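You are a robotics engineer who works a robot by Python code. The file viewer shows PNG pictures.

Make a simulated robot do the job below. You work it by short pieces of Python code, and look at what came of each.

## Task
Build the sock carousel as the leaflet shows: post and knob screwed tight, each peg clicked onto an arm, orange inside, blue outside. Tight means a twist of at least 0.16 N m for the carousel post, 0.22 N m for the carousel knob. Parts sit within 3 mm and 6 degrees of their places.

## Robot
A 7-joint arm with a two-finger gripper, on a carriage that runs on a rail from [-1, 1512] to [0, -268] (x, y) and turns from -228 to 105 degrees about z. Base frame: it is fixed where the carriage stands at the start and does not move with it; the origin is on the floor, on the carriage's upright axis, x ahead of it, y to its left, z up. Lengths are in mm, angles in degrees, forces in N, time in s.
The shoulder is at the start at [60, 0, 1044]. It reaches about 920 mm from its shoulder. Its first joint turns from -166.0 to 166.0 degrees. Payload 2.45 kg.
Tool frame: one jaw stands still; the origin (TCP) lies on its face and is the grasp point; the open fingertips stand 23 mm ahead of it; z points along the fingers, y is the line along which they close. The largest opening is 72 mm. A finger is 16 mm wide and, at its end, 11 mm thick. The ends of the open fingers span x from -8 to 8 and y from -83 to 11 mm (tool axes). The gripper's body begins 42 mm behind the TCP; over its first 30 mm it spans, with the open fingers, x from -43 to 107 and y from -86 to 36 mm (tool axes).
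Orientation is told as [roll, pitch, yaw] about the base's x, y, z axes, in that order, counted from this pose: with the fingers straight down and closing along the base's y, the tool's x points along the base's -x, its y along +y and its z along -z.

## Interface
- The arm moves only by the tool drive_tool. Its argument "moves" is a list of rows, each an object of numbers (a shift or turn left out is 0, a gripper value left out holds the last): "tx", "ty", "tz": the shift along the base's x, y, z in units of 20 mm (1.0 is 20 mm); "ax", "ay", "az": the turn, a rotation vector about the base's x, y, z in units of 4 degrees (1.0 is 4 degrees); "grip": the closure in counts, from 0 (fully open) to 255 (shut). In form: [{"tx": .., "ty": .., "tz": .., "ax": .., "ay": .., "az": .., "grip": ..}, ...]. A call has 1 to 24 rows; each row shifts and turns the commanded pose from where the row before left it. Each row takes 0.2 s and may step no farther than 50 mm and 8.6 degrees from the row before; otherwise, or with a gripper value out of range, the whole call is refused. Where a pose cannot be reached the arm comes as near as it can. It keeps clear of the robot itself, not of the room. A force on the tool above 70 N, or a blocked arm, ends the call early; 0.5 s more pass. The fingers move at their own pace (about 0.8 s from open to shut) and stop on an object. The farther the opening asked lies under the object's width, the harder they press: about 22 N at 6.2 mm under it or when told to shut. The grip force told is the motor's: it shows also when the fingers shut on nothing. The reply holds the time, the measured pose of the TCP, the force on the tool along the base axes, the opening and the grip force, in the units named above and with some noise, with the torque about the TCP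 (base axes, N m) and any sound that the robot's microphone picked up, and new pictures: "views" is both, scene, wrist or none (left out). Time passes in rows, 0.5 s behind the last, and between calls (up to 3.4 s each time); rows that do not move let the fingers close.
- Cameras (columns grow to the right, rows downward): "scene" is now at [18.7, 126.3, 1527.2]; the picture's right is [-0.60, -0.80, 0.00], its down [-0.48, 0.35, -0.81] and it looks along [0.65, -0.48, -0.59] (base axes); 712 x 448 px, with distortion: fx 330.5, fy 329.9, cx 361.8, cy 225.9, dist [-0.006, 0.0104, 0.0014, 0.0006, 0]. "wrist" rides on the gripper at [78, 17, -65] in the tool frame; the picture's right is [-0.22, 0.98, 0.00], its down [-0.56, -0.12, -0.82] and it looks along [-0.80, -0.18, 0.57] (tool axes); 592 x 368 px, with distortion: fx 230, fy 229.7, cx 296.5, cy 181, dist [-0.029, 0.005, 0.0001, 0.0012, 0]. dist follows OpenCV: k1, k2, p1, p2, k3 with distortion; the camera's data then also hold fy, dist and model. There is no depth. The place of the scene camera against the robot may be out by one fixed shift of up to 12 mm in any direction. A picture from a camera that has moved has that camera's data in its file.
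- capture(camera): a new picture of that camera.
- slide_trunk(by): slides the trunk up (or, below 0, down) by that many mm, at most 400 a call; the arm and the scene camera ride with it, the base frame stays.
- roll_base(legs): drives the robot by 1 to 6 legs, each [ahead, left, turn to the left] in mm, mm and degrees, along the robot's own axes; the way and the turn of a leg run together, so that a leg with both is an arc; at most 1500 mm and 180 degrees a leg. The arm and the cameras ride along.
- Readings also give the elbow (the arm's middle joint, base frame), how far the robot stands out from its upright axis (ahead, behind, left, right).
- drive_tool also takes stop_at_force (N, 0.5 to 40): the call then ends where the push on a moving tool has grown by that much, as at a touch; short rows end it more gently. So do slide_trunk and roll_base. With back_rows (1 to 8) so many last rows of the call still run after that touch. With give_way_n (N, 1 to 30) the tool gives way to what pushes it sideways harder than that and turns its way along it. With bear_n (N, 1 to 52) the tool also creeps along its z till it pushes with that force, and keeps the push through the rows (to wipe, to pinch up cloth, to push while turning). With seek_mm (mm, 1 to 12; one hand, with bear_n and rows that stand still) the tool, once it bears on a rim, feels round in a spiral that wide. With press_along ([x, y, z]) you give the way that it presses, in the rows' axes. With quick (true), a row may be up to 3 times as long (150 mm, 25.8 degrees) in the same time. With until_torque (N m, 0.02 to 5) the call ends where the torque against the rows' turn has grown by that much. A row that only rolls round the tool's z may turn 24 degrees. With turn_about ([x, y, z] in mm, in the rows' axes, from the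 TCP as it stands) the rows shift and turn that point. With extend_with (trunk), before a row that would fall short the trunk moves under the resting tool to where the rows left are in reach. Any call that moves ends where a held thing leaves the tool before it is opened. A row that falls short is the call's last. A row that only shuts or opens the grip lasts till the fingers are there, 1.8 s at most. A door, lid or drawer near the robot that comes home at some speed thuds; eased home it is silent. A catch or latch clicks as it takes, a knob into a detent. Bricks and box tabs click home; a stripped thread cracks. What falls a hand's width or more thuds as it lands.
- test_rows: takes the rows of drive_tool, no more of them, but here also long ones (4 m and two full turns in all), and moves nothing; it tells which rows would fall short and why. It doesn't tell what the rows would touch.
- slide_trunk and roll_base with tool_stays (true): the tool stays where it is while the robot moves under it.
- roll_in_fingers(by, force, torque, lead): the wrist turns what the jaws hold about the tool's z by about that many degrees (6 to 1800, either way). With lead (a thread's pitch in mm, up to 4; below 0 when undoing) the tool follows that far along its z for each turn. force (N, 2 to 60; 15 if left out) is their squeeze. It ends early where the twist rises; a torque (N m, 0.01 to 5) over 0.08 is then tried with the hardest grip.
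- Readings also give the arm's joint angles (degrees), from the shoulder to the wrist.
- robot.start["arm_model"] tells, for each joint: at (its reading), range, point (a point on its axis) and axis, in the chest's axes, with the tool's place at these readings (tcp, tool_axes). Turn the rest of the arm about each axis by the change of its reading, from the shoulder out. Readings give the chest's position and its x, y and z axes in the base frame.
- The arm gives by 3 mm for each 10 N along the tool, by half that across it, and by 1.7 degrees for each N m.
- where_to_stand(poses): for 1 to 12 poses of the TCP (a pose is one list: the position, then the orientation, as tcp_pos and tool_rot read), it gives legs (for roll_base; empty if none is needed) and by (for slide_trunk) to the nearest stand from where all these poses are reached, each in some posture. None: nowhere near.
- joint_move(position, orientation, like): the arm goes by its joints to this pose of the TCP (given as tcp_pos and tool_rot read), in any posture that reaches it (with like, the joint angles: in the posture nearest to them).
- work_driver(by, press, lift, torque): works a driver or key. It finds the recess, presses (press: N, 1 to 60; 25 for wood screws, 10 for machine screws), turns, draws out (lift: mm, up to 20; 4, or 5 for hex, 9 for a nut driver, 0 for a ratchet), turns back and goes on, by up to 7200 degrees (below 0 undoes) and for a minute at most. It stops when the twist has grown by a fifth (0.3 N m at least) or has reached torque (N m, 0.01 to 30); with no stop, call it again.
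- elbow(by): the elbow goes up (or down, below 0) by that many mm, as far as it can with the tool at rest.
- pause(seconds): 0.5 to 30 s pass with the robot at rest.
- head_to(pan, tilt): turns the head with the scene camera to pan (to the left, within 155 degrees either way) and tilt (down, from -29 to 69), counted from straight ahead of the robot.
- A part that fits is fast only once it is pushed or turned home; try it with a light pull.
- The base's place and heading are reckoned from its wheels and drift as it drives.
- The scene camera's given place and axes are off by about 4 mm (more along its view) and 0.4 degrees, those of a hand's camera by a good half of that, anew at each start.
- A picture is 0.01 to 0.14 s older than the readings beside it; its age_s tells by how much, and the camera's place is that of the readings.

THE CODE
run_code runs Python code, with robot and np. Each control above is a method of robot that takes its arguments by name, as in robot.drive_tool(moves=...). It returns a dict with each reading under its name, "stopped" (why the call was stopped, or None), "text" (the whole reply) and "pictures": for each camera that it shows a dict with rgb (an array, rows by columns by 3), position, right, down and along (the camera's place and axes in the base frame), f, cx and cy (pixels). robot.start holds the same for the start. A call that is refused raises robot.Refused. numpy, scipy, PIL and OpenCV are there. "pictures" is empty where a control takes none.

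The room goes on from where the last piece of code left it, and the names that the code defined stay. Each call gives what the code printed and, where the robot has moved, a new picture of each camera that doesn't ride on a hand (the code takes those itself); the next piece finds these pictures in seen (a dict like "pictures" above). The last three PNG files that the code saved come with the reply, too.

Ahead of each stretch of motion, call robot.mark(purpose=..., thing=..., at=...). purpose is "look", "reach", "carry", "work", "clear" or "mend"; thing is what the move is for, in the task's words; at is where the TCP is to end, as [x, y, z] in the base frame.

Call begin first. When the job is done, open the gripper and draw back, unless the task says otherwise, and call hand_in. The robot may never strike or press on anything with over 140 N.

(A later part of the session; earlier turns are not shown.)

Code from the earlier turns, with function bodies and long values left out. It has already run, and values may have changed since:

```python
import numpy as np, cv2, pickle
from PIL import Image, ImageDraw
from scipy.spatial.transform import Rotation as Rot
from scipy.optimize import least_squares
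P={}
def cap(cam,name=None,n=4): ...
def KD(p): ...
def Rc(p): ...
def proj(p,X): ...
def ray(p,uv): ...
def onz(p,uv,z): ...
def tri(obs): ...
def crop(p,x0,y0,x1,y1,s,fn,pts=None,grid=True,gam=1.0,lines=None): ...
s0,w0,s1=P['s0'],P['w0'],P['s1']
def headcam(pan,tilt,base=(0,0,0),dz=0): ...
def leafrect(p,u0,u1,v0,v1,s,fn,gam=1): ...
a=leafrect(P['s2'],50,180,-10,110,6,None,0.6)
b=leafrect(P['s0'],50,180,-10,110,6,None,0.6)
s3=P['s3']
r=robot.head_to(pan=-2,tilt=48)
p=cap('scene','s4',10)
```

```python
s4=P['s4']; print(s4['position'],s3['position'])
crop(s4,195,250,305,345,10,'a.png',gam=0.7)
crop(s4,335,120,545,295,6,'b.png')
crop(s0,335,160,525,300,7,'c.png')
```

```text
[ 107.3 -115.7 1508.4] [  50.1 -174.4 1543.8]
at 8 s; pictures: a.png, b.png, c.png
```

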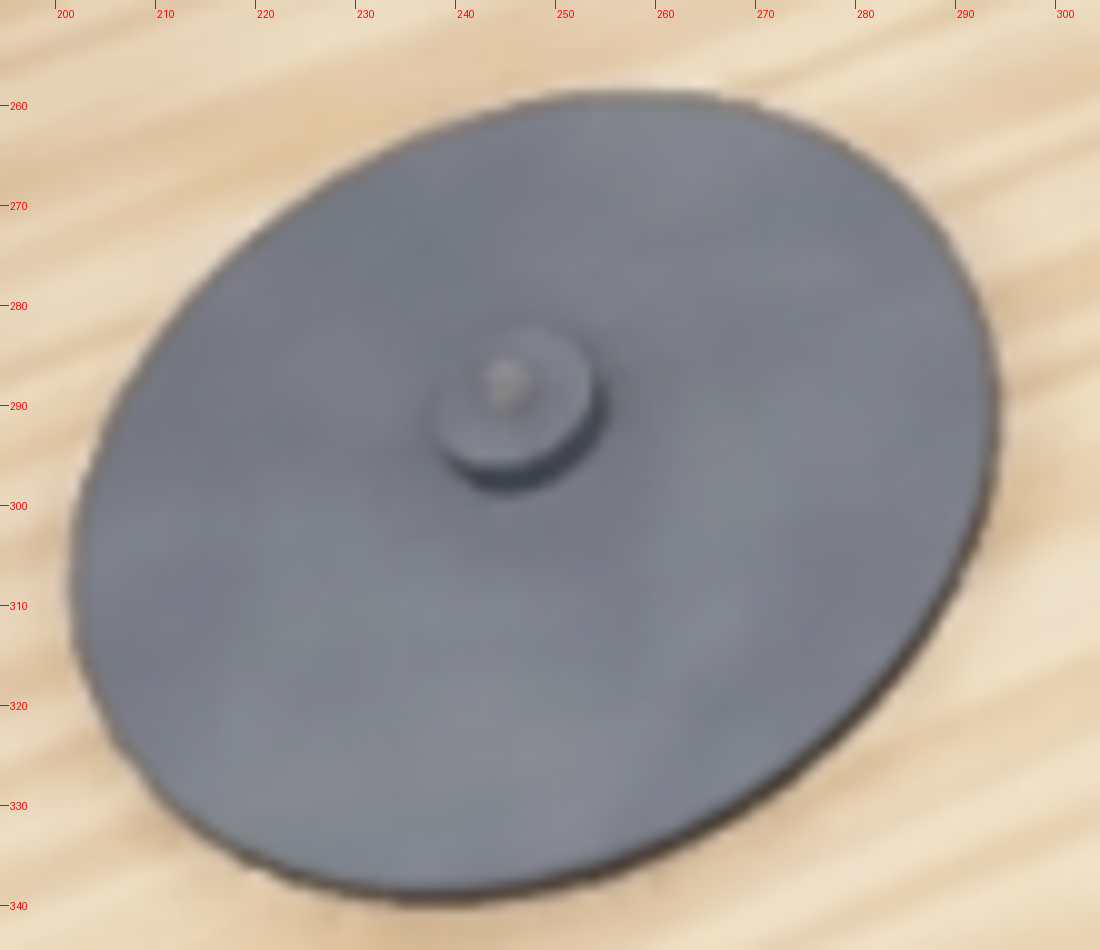

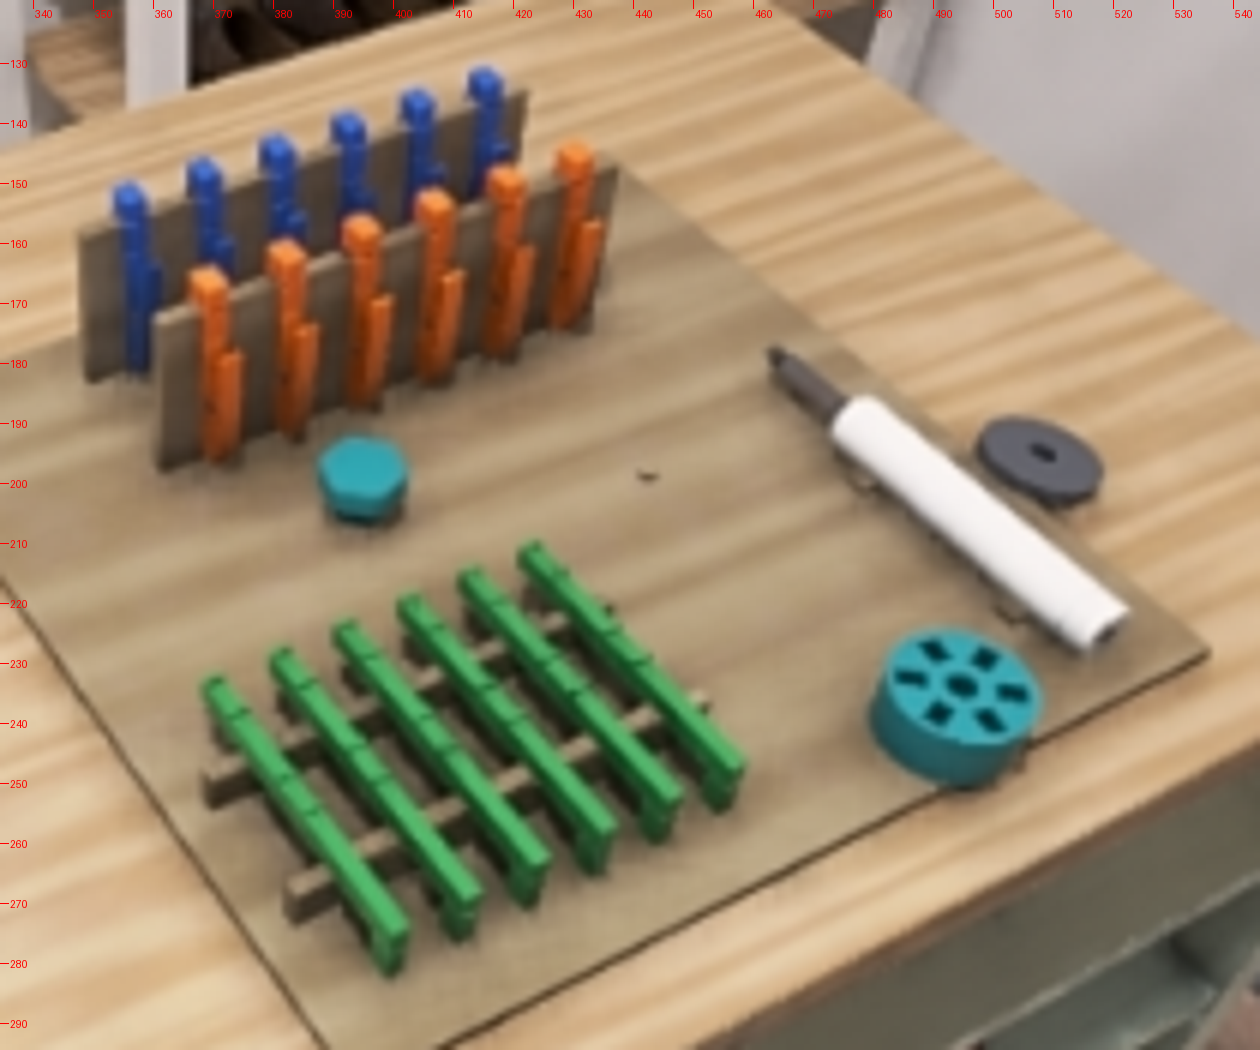

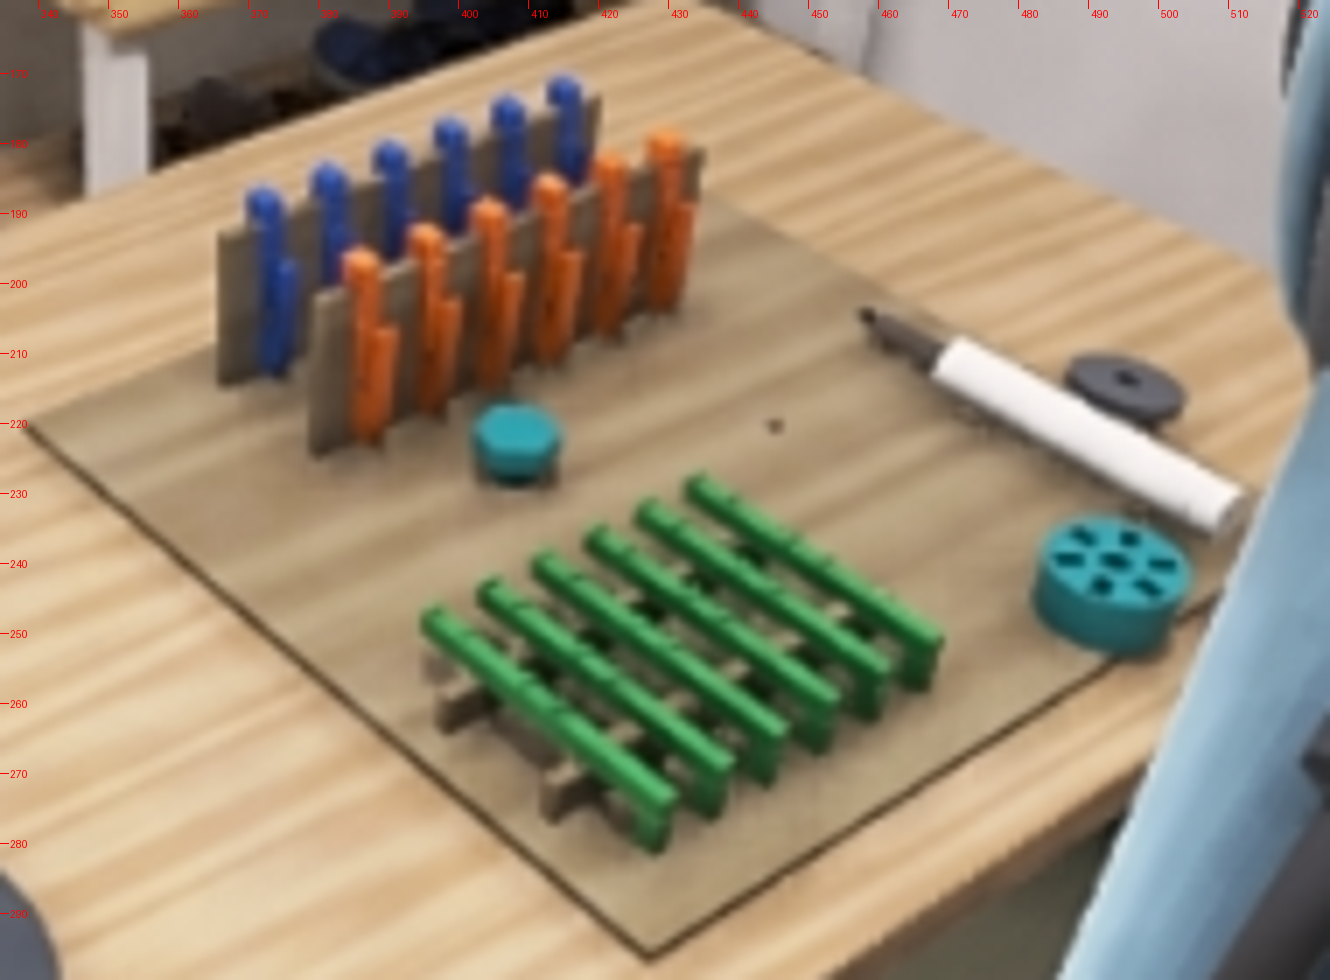

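```python
pts={
'matNL':[(s0,(427.3,296.6)),(s4,(394.3,301.3))],
'matFL':[(s0,(338,220.6)),(s4,(315.3,188.3))],
'matNR':[(s3,(280.7,338.2)),(s4,(536.3,228.2))],
'dot':[(s0,(445.2,220.3)),(s3,(177.3,369.1)),(s4,(442.3,198.5))],
'washer':[(s0,(495.5,213.5)),(s3,(242.7,323.6)),(s4,(508.2,194.8))],
'hub':[(s0,(493.8,239.7)),(s3,(246.4,369.7)),(s4,(494.8,233.6))],
'posttip':[(s0,(458.2,204.5)),(s3,(191.5,334)),(s4,(463.5,178.3))],
'posthole':[(s0,(510.3,232.5)),(s3,(265,344.8)),(s4,(518.8,224.6))],
'knob':[(s0,(408.3,221)),(s3,(111.7,409.8)),(s4,(394.8,196.8))],
'o0':[(s0,(386.2,196.2)),(s3,(47.3,399.3)),(s4,(369.2,165.5))],
'o5':[(s0,(429.7,179.2)),(s3,(132.8,324.2)),(s4,(430.3,144.6))],
'b0':[(s0,(372.3,187.3)),(s3,(15.2,393.3)),(s4,(355.8,151.3))],
'b5':[(s0,(415,171.5)),(s3,(106.8,320.3)),(s4,(415.2,132))],
'stud':[(s0,(304.3,296)),(s4,(245,287.4))],
'arm5root':[(s0,(468.3,250.3)),(s3,(216,412)),(s4,(456.7,247))],
'arm5tip':[(s0,(433.7,228.3)),(s3,(156.3,399.7)),(s4,(422.5,210.6))],
'arm0root':[(s0,(429.5,273.7)),(s4,(400.5,274.3))],
'arm0tip':[(s0,(396.3,247.2)),(s4,(369.8,233))],
}
T={}
for k,o in pts.items():
    X,e=tri(o);T[k]=X;print(k,X,np.round(np.ravel(e),1))
```

```text
matNL [ 376.9  -345.17  886.24] [-0.2 -0.2  0.2  0.2]
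matFL [ 785.88 -344.33  888.24] [ 0.1  0.2 -0.1 -0.2]
matNR [ 358.81 -726.95  927.47] [ 0.1  0.1 -0.  -0.1]
dot [ 563.49 -614.45  905.51] [-0.3 -0.7  1.1  0.1 -0.4  0.3]
washer [ 485.41 -771.64  911.21] [-0.2 -0.6  0.9  0.1 -0.5  0.3]
hub [ 392.59 -624.97  929.83] [-0.4 -0.8  1.3 -0.  -0.7  0.3]
posttip [ 590.55 -707.33  917.33] [-0.3 -0.6  0.9  0.1 -0.4  0.3]
posthole [ 390.62 -707.64  918.79] [-0.5 -0.5  0.7  0.2 -0.1  0.2]
knob [ 610.96 -493.59  926.27] [-0.2 -0.6  0.8 -0.5 -0.3  0.7]
o0 [ 673.84 -452.58 1000.23] [-0.  -0.3  0.5 -0.6 -0.3  0.6]
o5 [ 671.78 -639.28 1000.77] [-0.1 -0.4  0.4 -0.2 -0.2  0.6]
b0 [ 743.76 -453.06  999.3 ] [-0.  -0.3  0.3 -0.4 -0.2  0.5]
b5 [ 742.26 -640.14 1000.07] [-0.  -0.4  0.5 -0.2 -0.3  0.6]
stud [534.62 -83.   923.17] [-0.5 -0.7  0.6  0.8]
arm5root [ 400.96 -519.96  935.66] [-0.4 -0.4  0.5  0.1  0.1  0.2]
arm5tip [ 532.96 -523.26  932.17] [-0.5 -0.8  1.5  0.4 -0.3  0.1]
arm0root [ 406.58 -376.75  925.18] [-0.3 -0.2  0.3  0.3]
arm0tip [ 536.03 -377.47  926.43] [-0.3 -0.3  0.3  0.4]
at 8 s; pictures: none, as the robot has not moved
```

```python
rs=[robot.capture(camera='wrist') for i in range(6)]
print(rs[0].keys()); print(rs[0]['text'])
for r in rs: print(r.get('tcp_pos'),r.get('tool_rot'),r['pictures']['wrist']['position'],r['pictures']['wrist']['along']*100, r.get('clock'))
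print(onz(s4,[(463.5,178.3),(518.8,224.6),(476.5,188)],898), onz(s3,[(191.5,334),(265,344.8),(208.5,337)],898))
print(onz(s4,[(494.8,233.6)],918),onz(s4,[(508.2,194.8)],897),onz(s4,[(245,287.4)],908),onz(s4,[(394.8,196.8)],912))
print(onz(s4,[(369.2,165.5),(430.3,144.6),(355.8,151.3),(415.2,132)],985))
print(onz(s4,[(456.7,247),(422.5,210.6),(400.5,274.3),(369.8,233)],915))
```

```text
dict_keys(['stopped', 'text', 'taken', 'pictures'])
taken
None None [-151.7 -626.2 1228.7] [ 63.05 -52.42 -57.24] None
None None [-151.7 -626.2 1228.7] [ 63.05 -52.42 -57.24] None
None None [-151.7 -626.2 1228.7] [ 63.05 -52.42 -57.24] None
None None [-151.7 -626.2 1228.7] [ 63.05 -52.42 -57.24] None
None None [-151.7 -626.2 1228.7] [ 63.05 -52.42 -57.24] None
None None [-151.7 -626.2 1228.7] [ 63.05 -52.42 -57.24] None
[[ 606.93 -728.55  898.  ]
 [ 401.04 -729.15  898.  ]
 [ 557.04 -732.11  898.  ]] [[ 609.9  -723.63  898.  ]
 [ 403.93 -725.41  898.  ]
 [ 559.79 -722.45  898.  ]]
[ 398.34 -637.57  918.  ] [ 494.52 -789.32  897.  ] [548.21 -81.62 908.  ] [ 625.29 -505.17  912.  ]
[[ 692.55 -464.58  985.  ]
 [ 691.21 -657.73  985.  ]
 [ 763.54 -464.12  985.  ]
 [ 763.12 -658.25  985.  ]]
[[ 412.25 -534.76  915.  ]
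 [ 545.65 -536.33  915.  ]
 [ 412.84 -381.17  915.  ]
 [ 545.77 -382.58  915.  ]]
at 8 s; pictures: none, as the robot has not moved
```

```python
from scipy.spatial.transform import Slerp, RotationSpline
from scipy.interpolate import PchipInterpolator, CubicSpline
R0=np.diag([-1.,1,-1])
def RR(roll=0,pitch=0,yaw=0): return Rot.from_euler('xyz',[roll,pitch,yaw],degrees=True).as_matrix()@R0
def rpy(R): return Rot.from_matrix(R@R0.T).as_euler('xyz',degrees=True)
def rv(v): return Rot.from_rotvec(np.radians(v)).as_matrix()
def logR(R): return np.degrees(Rot.from_matrix(R).as_rotvec())
def G(w): return float(np.clip(255*(1-w/72.),0,255))
class S: pass
S.p=np.array([-90.9,-676.4,1164.6]);S.R=RR(0,-0.1,-27.1);S.w=72;S.last=None;S.log=[]
def meas(r): return np.array(r['tcp_pos'],float),RR(*r['tool_rot'])
def show(r):
    ks=['clock','tcp_pos','tool_rot','force','torque','grip_width','grip_force','joint angles']
    print(' | '.join(f"{k[:6]} {r[k]}" for k in ks if k in r))
    std=set(ks+['elbow','trunk travel left (down, up)','robot x, y, heading','stands out','chest position','chest axes','head pan, tilt','text','pictures','stopped'])
    ex={k:v for k,v in r.items() if k not in std}
    if r['stopped'] or ex: print('   STOP:',r['stopped'],ex)
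    for l in r['text'].split('\n'):
        if l.split(':')[0] not in r: print('   TXT:',l)
def mkrows(poses,p=None,R=None):
    p=S.p if p is None else p;R=S.R if R is None else R
    rows=[]
    for q in poses:
        d=(q[0]-p)/20;a=logR(q[1]@R.T)/4
        row=dict(tx=float(d[0]),ty=float(d[1]),tz=float(d[2]),ax=float(a[0]),ay=float(a[1]),az=float(a[2]))
        if len(q)>2 and q[2] is not None: row['grip']=G(q[2])
        rows.append(row);p,R=q[0],q[1]
    return rows
def path(wps,vmax=44,amax=8.2,p0=None,R0_=None,w=None,wspan=(0,1),ease=True,n=None):
    """smooth path through waypoints (p,R); returns poses, one for each row"""
    ps=[S.p if p0 is None else p0]+[np.array(x[0],float) for x in wps];Rs=[S.R if R0_ is None else R0_]+[x[1] for x in wps]
    seg=[max(np.linalg.norm(ps[i+1]-ps[i])/vmax,np.linalg.norm(logR(Rs[i+1]@Rs[i].T))/amax,1e-3) for i in range(len(wps))]
    t=np.r_[0,np.cumsum(seg)]
    f=PchipInterpolator(t,np.array(ps)) if len(ps)>2 else (lambda u: ps[0]+np.outer(u/t[-1],ps[1]-ps[0]))
    sl=Slerp(t,Rot.from_matrix(np.array(Rs)))
    u=np.linspace(0,t[-1],800);pp=f(u);RRs=sl(u)
    c=np.maximum(np.linalg.norm(np.diff(pp,axis=0),axis=1)/vmax,np.degrees((RRs[1:]*RRs[:-1].inv()).magnitude())/amax)
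    c=np.r_[0,np.cumsum(c+1e-9)];L=c[-1]
    N=n or int(np.ceil(L+(1.0 if ease and L>1.5 else 0)))
    N=max(N,1)
    wt=np.ones(N)
    if ease and N>2: wt[0]=wt[-1]=0.5
    s=np.cumsum(wt)/wt.sum()*L
    uu=np.clip(np.interp(s,c,u),0,t[-1]);out=[]
    for i,(a,b) in enumerate(zip(f(uu),sl(uu).as_matrix())):
        ww=None
        if w is not None:
            k=np.clip(((i+1)/N-wspan[0])/(wspan[1]-wspan[0]),0,1)
            ww=S.w+(w-S.w)*k if k>0 else None
        out.append((a,b,ww))
    return out
def run(poses,quiet=False,**kw):
    for i in range(0,len(poses),24):
        ch=poses[i:i+24]
        r=robot.drive_tool(moves=mkrows(ch),**kw);S.last=r;S.log.append(r)
        for q in ch:
            if len(q)>2 and q[2] is not None: S.w=q[2]
        if r['stopped'] or any(k in kw for k in('bear_n','give_way_n')):
            S.p,S.R=meas(r)
            if r['stopped']: break
        else: S.p,S.R=np.array(ch[-1][0]),ch[-1][1]
    if not quiet:
        show(r);m=meas(r);print('   err',m[0]-S.p,logR(m[1]@S.R.T))
    return r
def test(poses,p=None,R=None):
    k=max(1,int(np.ceil(len(poses)/24)));ps=poses[::-1][::k][::-1]
    return robot.test_rows(moves=mkrows([(q[0],q[1]) for q in ps],p,R))['text']
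def Rh(psi,down=0):  # level tool pointing at azimuth psi, camera on top
    return rv([0,0,psi])@rv([0,-90+down,0])@RR(0,0,180)
print(Rh(0))
pa=path([([250,-705,1150],RR(0,0,-110)),([495,-741,1030],RR(0,0,-180))])
print(len(pa),test(pa))
pb=path([([495,-741,908],RR(0,0,-180))],p0=pa[-1][0],R0_=pa[-1][1])
for psi in [0,30,60,90]:
    pc=path([([495,-741,1020],RR(0,0,-180)),([520,-400,1120],Rh(psi/2,45)),([545,-90,1060],Rh(psi))],p0=pb[-1][0],R0_=pb[-1][1])
    print(psi,len(pc),test(pa+pb+pc))
```

```text
[[ 0. -0.  1.]
 [-0. -1.  0.]
 [ 1. -0. -0.]]
20 every row is in reach
0 20 every row is in reach
30 20 every row is in reach
60 20 every row is in reach
90 21 every row is in reach
at 8 s; pictures: scene
```

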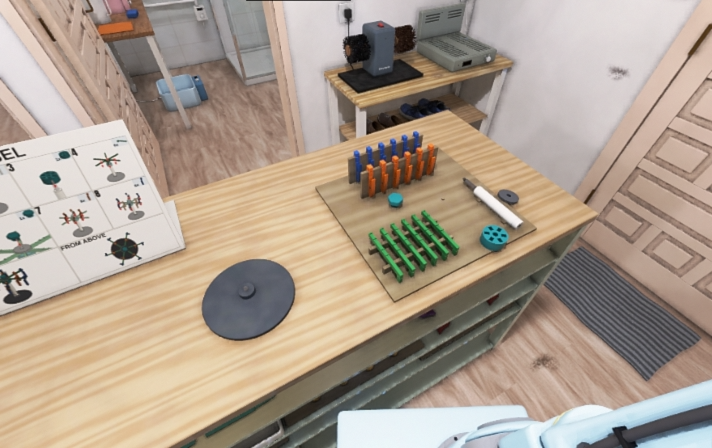

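```python
robot.mark(purpose='reach',thing='carousel post',at=[495,-741,908])
pa=path([([250,-705,1150],RR(0,0,-110)),([495,-741,1010],RR(0,0,-180))],w=50,wspan=(0.5,1))
r=run(pa)
def wcap(name,n=4):
    p=cap('wrist',name,n);p['tcp']=meas(S.last);p['cmd']=(S.p.copy(),S.R.copy());p['q']=S.last['joint angles'];p['gw']=S.last['grip_width'];return p
w=wcap('w1');crop(w,0,0,592,368,2,'a.png');print(w['position'])
```

```text
clock 12.6 | tcp_po [495.5, -742.3, 1011.2] | tool_r [0.0, 0.3, 179.6] | force [0.2, -0.2, 0.1] | torque [-0.01, -0.03, -0.02] | grip_w 49.5 | grip_f 0.0 | joint  [18.6, 46.5, 0.3, 68.5, -21.7, 76.4, 113.5]
   STOP: None {"joints allow a turn about the tool's z of": [150.0, -300.0]}
   err [ 0.5 -1.3  1.2] [-0.  -0.3 -0.4]
[ 573.8 -760.5 1076.2]
at 13 s; pictures: scene, a.png
```

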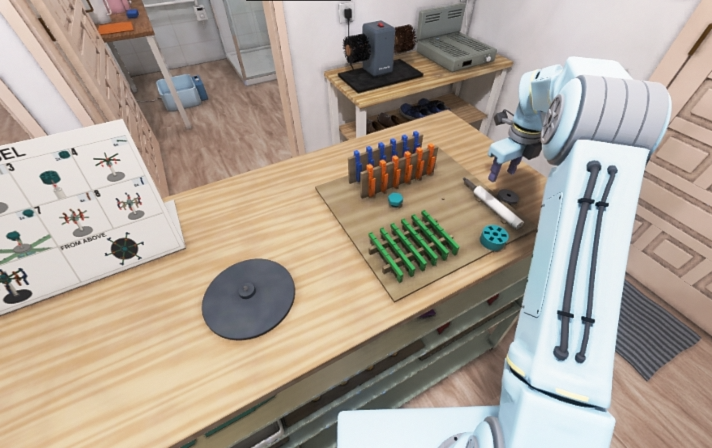

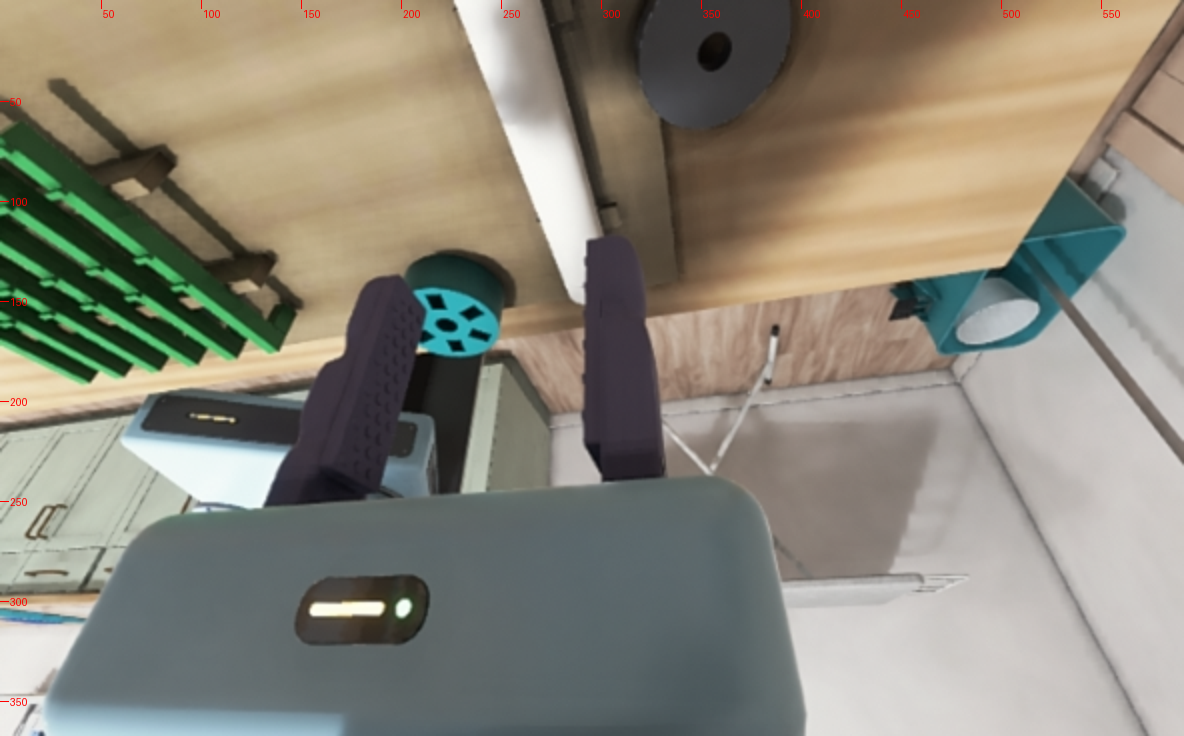

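```python
w1=P['w1']
def t2b(p,X): 
    t,R=p['tcp'];return np.atleast_2d(X)@R.T+t
t,R=w1['tcp'];print('cam in tool',(w1['position']-t)@R,'\n',Rc(w1)@R*100)
L=[proj(w1,t2b(w1,[[8,0,-30],[8,0,23],[8,11,23],[8,11,-30]])),proj(w1,t2b(w1,[[-8,0,-30],[-8,0,23],[8,0,23]])),
   proj(w1,t2b(w1,[[8,-49.5,-30],[8,-49.5,23],[8,-60.5,23],[8,-60.5,-30]])),proj(w1,t2b(w1,[[-8,-49.5,-30],[-8,-49.5,23],[8,-49.5,23]]))]
crop(w1,130,100,350,260,6,'a.png',lines=L,gam=0.6)
crop(w1,215,0,405,160,6,'b.png',gam=0.8)
print(tri([(s4,(508.2,194.8)),(s3,(242.7,323.6)),(w1,(356.7,25))]))
print(tri([(s4,(494.8,233.6)),(s3,(246.4,369.7)),(w1,(223,162.3))]))
print(tri([(s4,(536.3,228.2)),(s3,(280.7,338.2)),(w1,(338.8,139))]))
```

```text
cam in tool [ 78.76  17.65 -64.59] 
 [[-21.71  97.61  -0.13]
 [-55.78 -12.52 -82.04]
 [-80.12 -17.73  57.16]]
(array([ 497.61, -787.79,  895.29]), [array([-1.48, -0.03]), array([ 0.65, -0.3 ]), array([1.83, 2.04])])
(array([ 402.17, -638.06,  914.35]), [array([-1.49, -0.15]), array([ 1.29, -0.72]), array([0.06, 0.4 ])])
(array([ 378.67, -766.77,  885.54]), [array([-1.77,  0.07]), array([ 0.8 , -0.47]), array([0.99, 1.05])])
at 13 s; pictures: a.png, b.png
```

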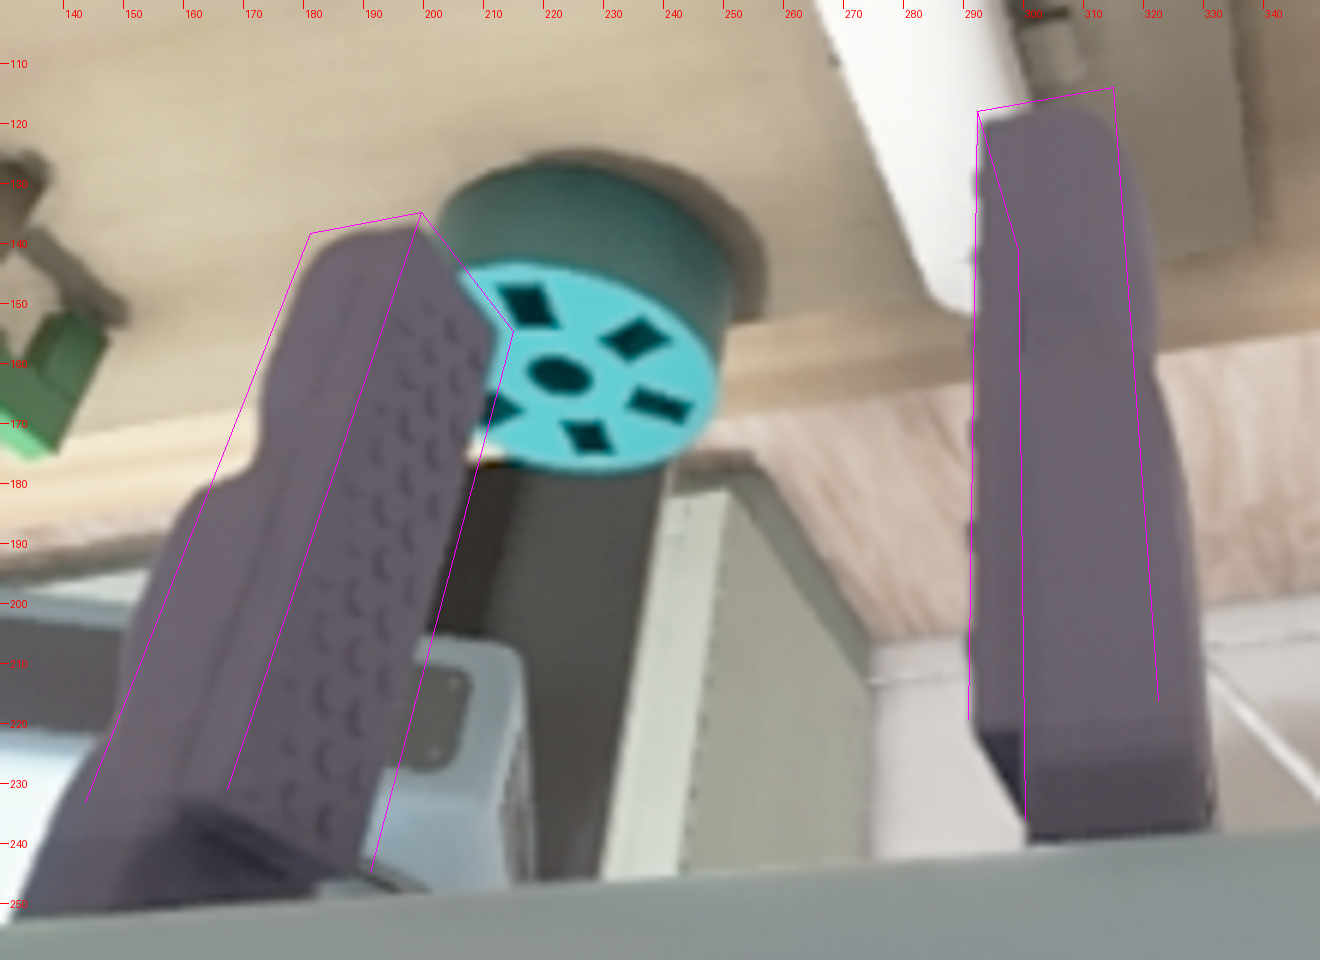

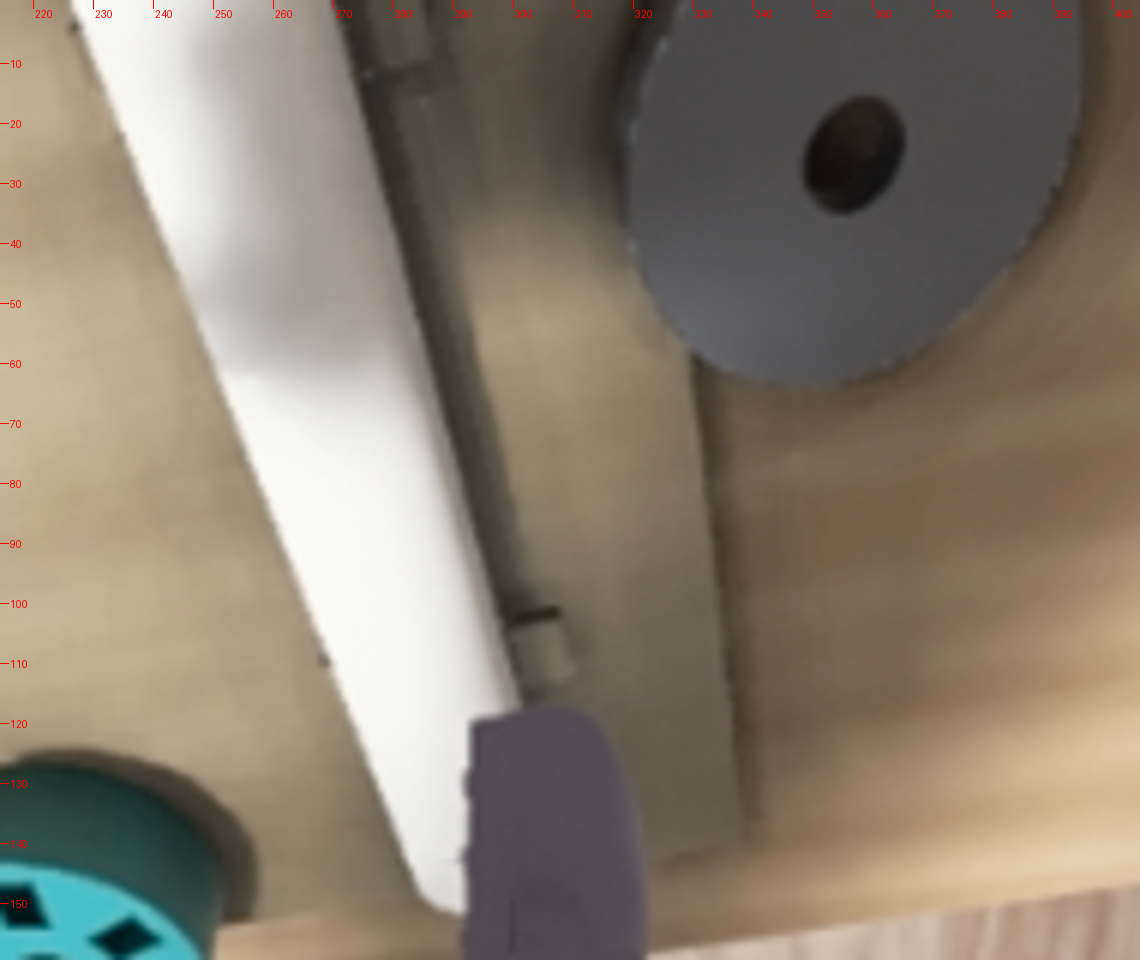

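```python
from scipy.ndimage import map_coordinates, gaussian_filter
def edgepts(p,uv,nrm,rng=3,chan=None,sign=0):
    """refine points along their normals to the strongest colour edge"""
    im=p['rgb'].astype(float)
    if chan is not None: im=(im@np.array(chan,float))[...,None]
    s=np.arange(-rng,rng+.01,.1);out=[];st=[]
    for q,n in zip(uv,nrm):
        tt=np.array([-n[1],n[0]]);prof=0
        for o in(-.7,0,.7):
            xy=q+o*tt+s[:,None]*n
            prof=prof+np.stack([map_coordinates(im[...,c],[xy[:,1],xy[:,0]],order=1,mode='nearest') for c in range(im.shape[2])],1)/3
        g=np.gradient(gaussian_filter(prof,(5,0),mode='nearest'),axis=0)*10
        m=np.linalg.norm(g,axis=1) if not sign else sign*g[:,0]
        i=int(np.argmax(m));lo,hi=max(0,i-10),min(len(s),i+11);ww=np.clip(m[lo:hi]-.6*m[i],0,None)+1e-9
        out.append(q+n*(s[lo:hi]@ww/ww.sum()));st.append(m[i] if 2<i<len(s)-3 else 0)
    return np.array(out),np.array(st)
def linepts(p,a,b,n=20,rng=3,**k):
    a=np.array(a,float);b=np.array(b,float);d=(b-a)/np.linalg.norm(b-a);nr=np.array([-d[1],d[0]])
    e,s=edgepts(p,a+np.linspace(0,1,n)[:,None]*(b-a),[nr]*n,rng,**k);return e[s>0.3*np.median(s)]
def cyl_res(p,uv,A,D,r):
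    d=ray(p,uv);n=np.cross(d,D);n/=np.linalg.norm(n,axis=1)[:,None]
    return np.abs(n@(np.array(p['position'])-A))-r
E1=np.vstack([linepts(w1,(228,4),(282,143)),linepts(w1,(270.5,4),(300.5,114))])
for z in [894,896,898,900]:
    f=lambda x:cyl_res(w1,E1,np.array([495,x[0],z]),np.array([1,x[1],0]),x[2])
    o=least_squares(f,[-727,0,12],loss='soft_l1',f_scale=.2);print(z,o.x,np.degrees(o.x[1]),np.std(o.fun))
```

```text
894 [-718.05   -0.     13.48] -0.05601913186492475 0.06350392136148798
896 [-718.51   -0.     13.34] -0.056036913981672 0.06280674414420626
898 [-718.98   -0.     13.19] -0.056054500998022956 0.062109571675303586
900 [-719.44   -0.     13.04] -0.056071888235208596 0.06141240384616494
at 13 s; pictures: none, as the robot has not moved
```

```python
r=run(path([([495,-733.5,948],RR(0,-0.2,-179.8))],vmax=30))
w2=wcap('w2');crop(w2,0,0,592,368,2,'a.png')
for w in (w1,w2):
    t,R=w['tcp'];print('cam in tool',(w['position']-t)@R,(Rc(w)@R*100).ravel())
```

```text
clock 13.8 | tcp_po [495.1, -733.9, 947.4] | tool_r [-0.1, -0.1, -179.8] | force [0.2, 0.1, -1.6] | torque [-0.01, -0.03, -0.01] | grip_w 49.5 | grip_f 0.1 | joint  [18.0, 49.7, 0.1, 74.0, -18.2, 66.2, 116.7]
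   STOP: None {"joints allow a turn about the tool's z of": [150.0, -310.0]}
   err [ 0.1 -0.4 -0.6] [ 0.1 -0.1 -0. ]
cam in tool [ 78.76  17.65 -64.59] [-21.71  97.61  -0.13 -55.78 -12.52 -82.04 -80.12 -17.73  57.16]
cam in tool [ 77.23  17.36 -64.47] [-21.67  97.63  -0.01 -55.86 -12.41 -82.01 -80.07 -17.77  57.22]
at 14 s; pictures: scene, a.png
```

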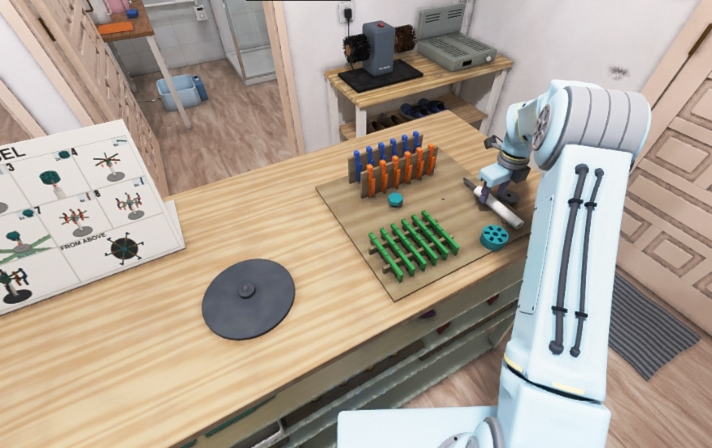

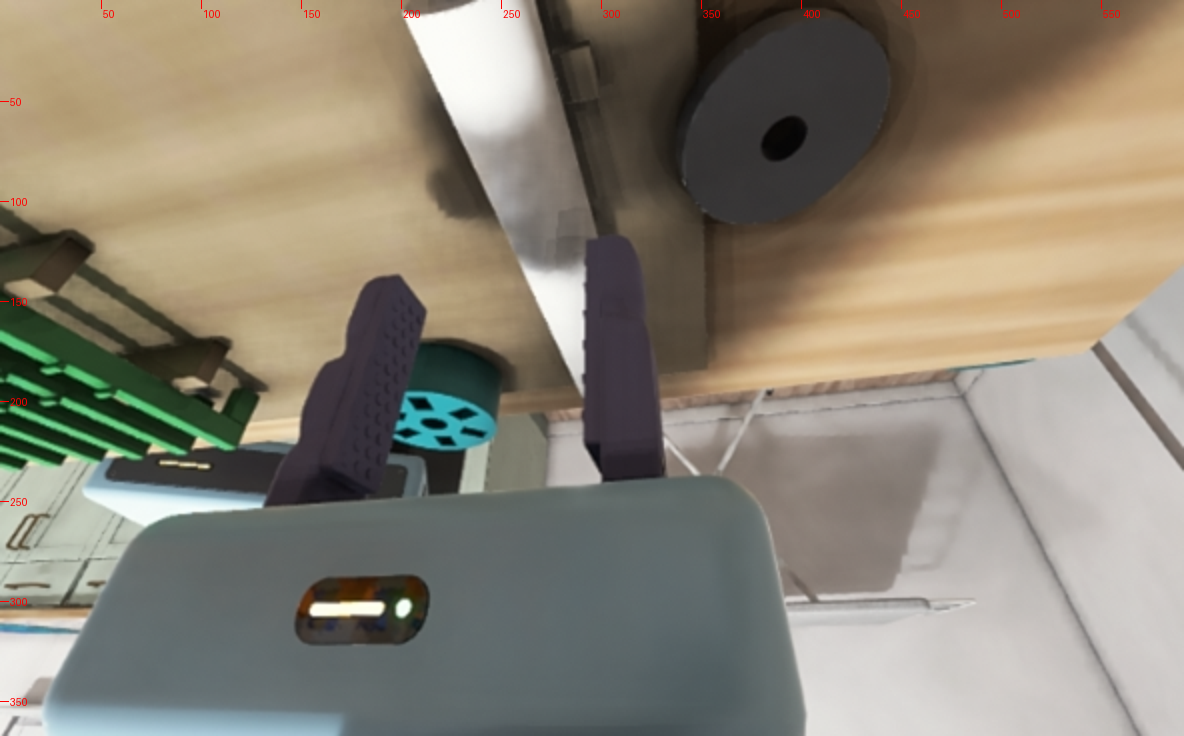

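```python
E2=np.vstack([linepts(w2,(203.5,14),(289,194)),linepts(w2,(268.5,4),(296.5,113))])
f=lambda x:np.r_[cyl_res(w1,E1,np.array([495,x[0],x[3]]),np.array([1,x[1],0]),x[2]),cyl_res(w2,E2,np.array([495,x[0],x[3]]),np.array([1,x[1],0]),x[2])]
o=least_squares(f,[-719,0,13,898],loss='soft_l1',f_scale=.2);print(o.x,np.degrees(o.x[1]),np.std(o.fun))
for z in [894,896,898,900]:
    f=lambda x:cyl_res(w2,E2,np.array([495,x[0],z]),np.array([1,x[1],0]),x[2])
    o=least_squares(f,[-727,0,12],loss='soft_l1',f_scale=.2);print(z,o.x,np.degrees(o.x[1]),np.std(o.fun))
crop(w2,170,0,460,240,4,'a.png',gam=0.7,pts=E2)
print(tri([(w2,(392,68.7)),(w1,(356.9,25.1))]))
print(tri([(w2,(216.7,211.3)),(w1,(222.8,162))]))
print(tri([(w2,(353,184)),(w1,(338.8,139))]))
```

```text
[-720.24    0.     12.66  903.85] 0.05677552998836121 0.14192647073021514
894 [-717.33    0.     13.71] 0.028839734530385564 0.04271055628921457
896 [-717.9     0.     13.48] 0.028818790852889648 0.041984402903233846
898 [-718.47    0.     13.25] 0.02879802554177464 0.041258277617496925
900 [-719.05    0.     13.01] 0.028777443164632023 0.040532179546974315
(array([ 498.31, -786.69,  893.81]), [array([ 0.44, -0.38]), array([-0.29,  0.37])])
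(array([ 403.11, -638.4 ,  914.23]), [array([-0.16, -0.  ]), array([0.15, 0.04])])
(array([ 384.14, -765.26,  889.21]), [array([ 0.45, -0.14]), array([-0.38,  0.18])])
at 14 s; pictures: a.png
```

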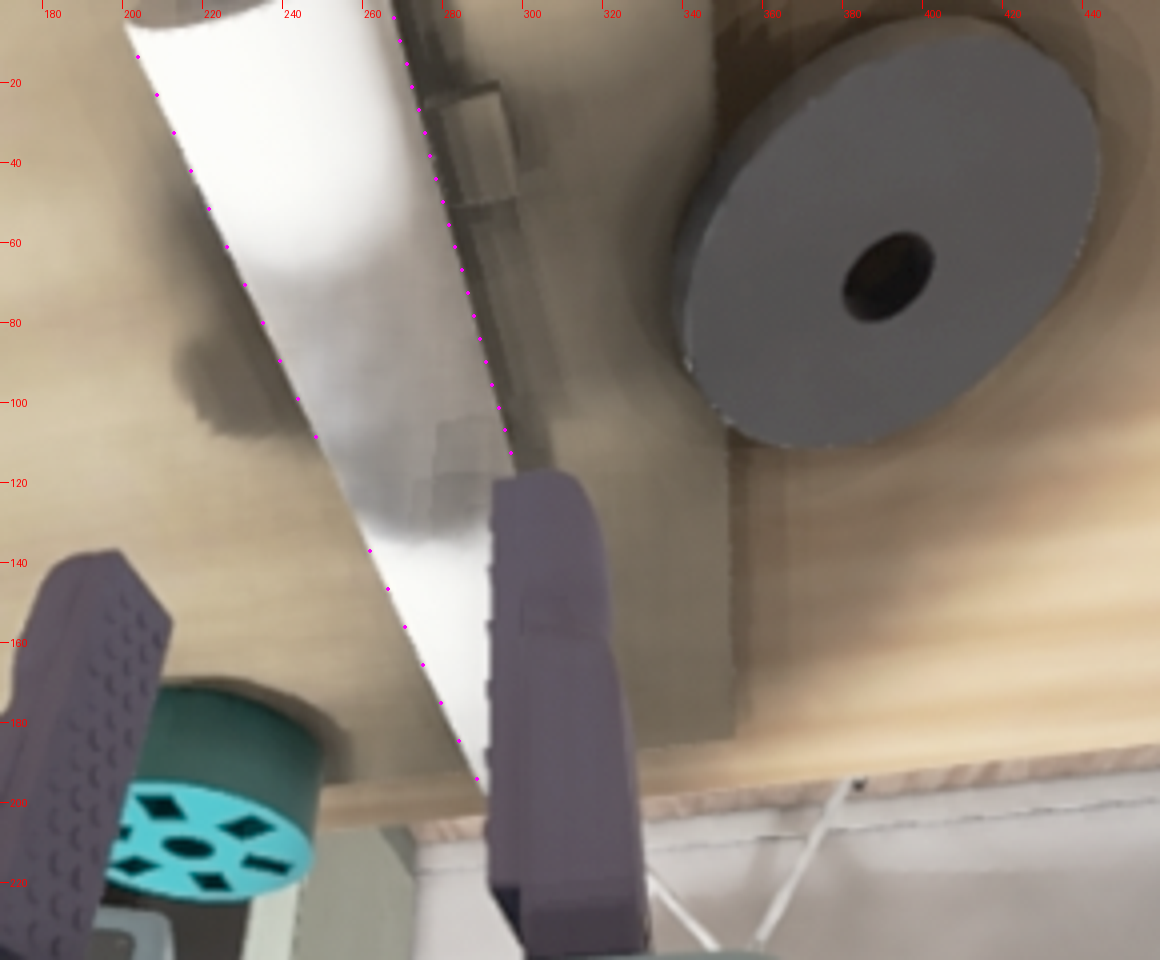

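```python
r=run(path([([495,-732.6,913.5],RR(0,-0.15,-179.85))],vmax=20,w=36)+[(np.array([495,-732.6,913.5]),RR(0,-0.15,-179.85),0)])
w3=wcap('w3');crop(w3,0,0,592,368,2,'a.png')
t,R=w3['tcp'];print('cam in tool',(w3['position']-t)@R,(Rc(w3)@R*100).ravel())
```

```text
clock 15.5 | tcp_po [493.5, -733.5, 913.2] | tool_r [0.0, -0.2, -180.0] | force [-0.4, -2.2, 1.2] | torque [-0.05, -0.03, 0.02] | grip_w 24.4 | grip_f 22.1 | joint  [18.4, 52.3, 1.0, 75.5, -17.7, 61.3, 119.2]
   STOP: None {"joints allow a turn about the tool's z of": [140.0, -310.0]}
   err [-1.5 -0.9 -0.3] [-0.    0.05 -0.15]
cam in tool [ 78.87  17.5  -65.08] [-21.64  97.62  -0.06 -55.87 -12.43 -82.01 -80.07 -17.71  57.22]
at 16 s; pictures: scene, a.png
```

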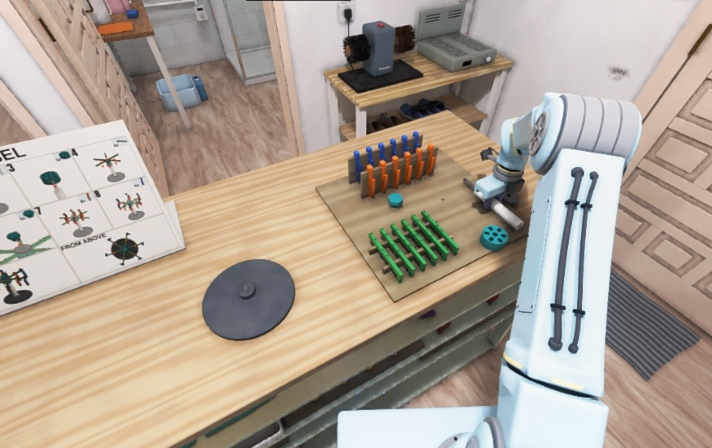

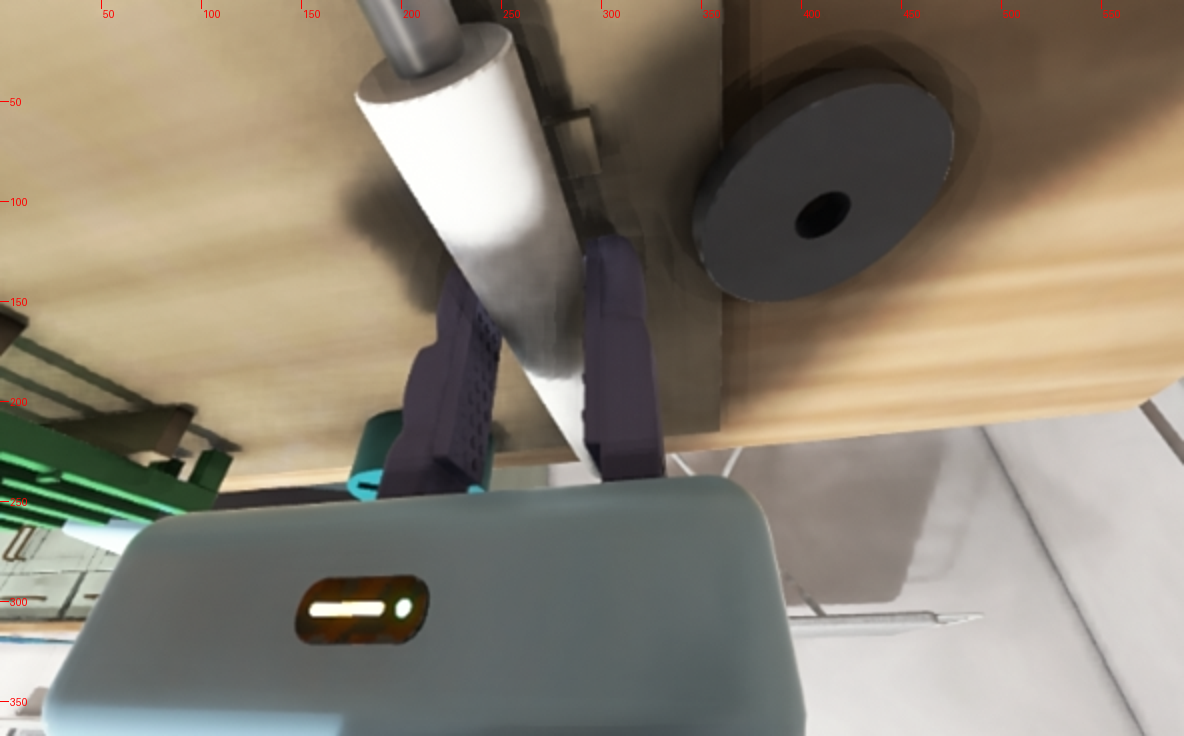

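```python
CT=np.array([78.2,17.5,-64.7]);CR=Rot.from_matrix(np.array([[-21.67,97.62,-0.06],[-55.84,-12.45,-82.02],[-80.09,-17.74,57.2]])/100).as_matrix()
def toolof(p):
    R=Rot.from_matrix(Rc(p)).as_matrix().T@CR;return np.array(p['position'])-R@CT,R
for w in (w1,w2,w3):
    t,R=toolof(w);print(t-w['cmd'][0],logR(R@w['cmd'][1].T),'| reading',w['tcp'][0]-w['cmd'][0])
def intool(p):
    q=dict(p);q['position']=CT;q['right'],q['down'],q['along']=CR;return q
def circ(C,N,r,n=48,a0=0,a1=360):
    N=np.array(N,float);N/=np.linalg.norm(N);u=np.cross([0,1,0] if abs(N[1])<.9 else [1,0,0],N);u/=np.linalg.norm(u);v=np.cross(N,u)
    a=np.radians(np.linspace(a0,a1,n));return np.array(C)+r*(np.outer(np.cos(a),u)+np.outer(np.sin(a),v))
c3=intool(w3)
E3=np.vstack([linepts(w3,(180,53),(219,119)),linepts(w3,(253,174),(284,222),n=10),linepts(w3,(257,24),(290,118))])
f=lambda x:cyl_res(c3,E3,np.array([0,x[0],x[1]]),np.array([1,x[2],x[3]]),13)
o=least_squares(f,[-13,13,0,0],loss='soft_l1',f_scale=.2);print(o.x,np.degrees(o.x[2:]),np.std(o.fun))
L=[proj(c3,circ([x,o.x[0]+x*o.x[2],o.x[1]+x*o.x[3]],[1,0,0],13)) for x in (60,63)]
a=crop(w3,160,0,320,250,4,None,lines=L,pts=E3)
L=[proj(w1,circ([x,-719.3,900],[1,0,0],13)) for x in (400,405,410)]
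b=crop(w1,260,120,320,170,12,None,lines=L)
def side(ims,fn):
    W=sum(i.width for i in ims);H=max(i.height for i in ims);I=Image.new('RGB',(W,H));x=0
    for i in ims: I.paste(i,(x,0));x+=i.width
    I.save(fn)
side([a,b],'a.png')
```

```text
[ 1.03 -1.47  1.13] [-0.04 -0.26 -0.42] | reading [ 0.5 -1.3  1.2]
[-0.85 -0.23 -0.85] [ 0.13 -0.12 -0.  ] | reading [ 0.1 -0.4 -0.6]
[-0.81 -0.93  0.05] [-0.    0.03 -0.13] | reading [-1.5 -0.9 -0.3]
[-13.5   13.39  -0.    -0.  ] [-0.02 -0.14] 0.04401595826464953
at 16 s; pictures: a.png
```

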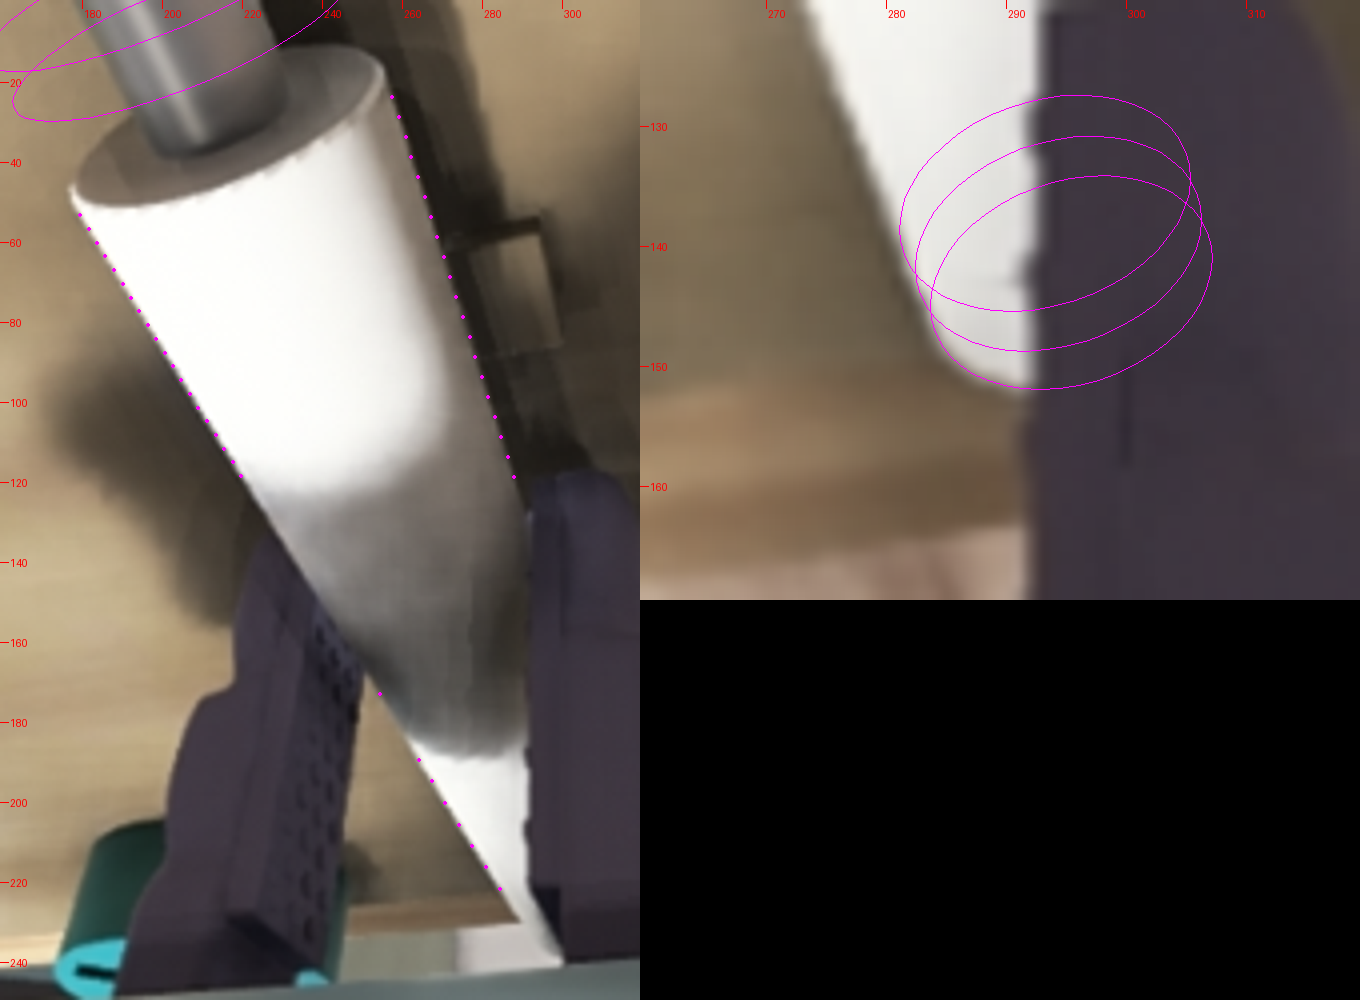

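```python
print(onz(s4,[(494.8,233.6)],914.2),onz(s4,[(508.2,194.8)],893.8),onz(s4,[(245,287.4)],910))
pc=path([([494,-732,975],RR(0,0,-180)),([500,-560,1090],Rh(35,55)),([535,-190,1080],Rh(80))])
pd=path([([552,-95,1010],Rh(80)),([540,-105,1005],Rh(30)),([530,-95,1005],Rh(-30))],p0=pc[-1][0],R0_=pc[-1][1])
print(len(pc),test(pc+pd))
robot.mark(purpose='carry',thing='carousel post',at=[555,-97,1005])
r=run(pc)
w4=wcap('w4');crop(w4,0,0,592,368,2,'a.png')
```

```text
[ 400.22 -640.93  914.2 ] [ 496.55 -792.85  893.8 ] [546.75 -81.74 910.  ]
18 every row is in reach
clock 19.6 | tcp_po [536.7, -189.6, 1078.0] | tool_r [-139.4, 89.6, 120.6] | force [-0.3, -0.8, -1.1] | torque [-0.01, -0.02, 0.0] | grip_w 24.4 | grip_f 22.3 | joint  [28.2, 63.0, 70.6, 115.5, 46.5, 45.9, 31.1]
   STOP: None {"joints allow a turn about the tool's z of": [170.0, -310.0]}
   err [ 1.7  0.4 -2. ] [0.34 0.2  0.  ]
at 20 s; pictures: scene, a.png
```

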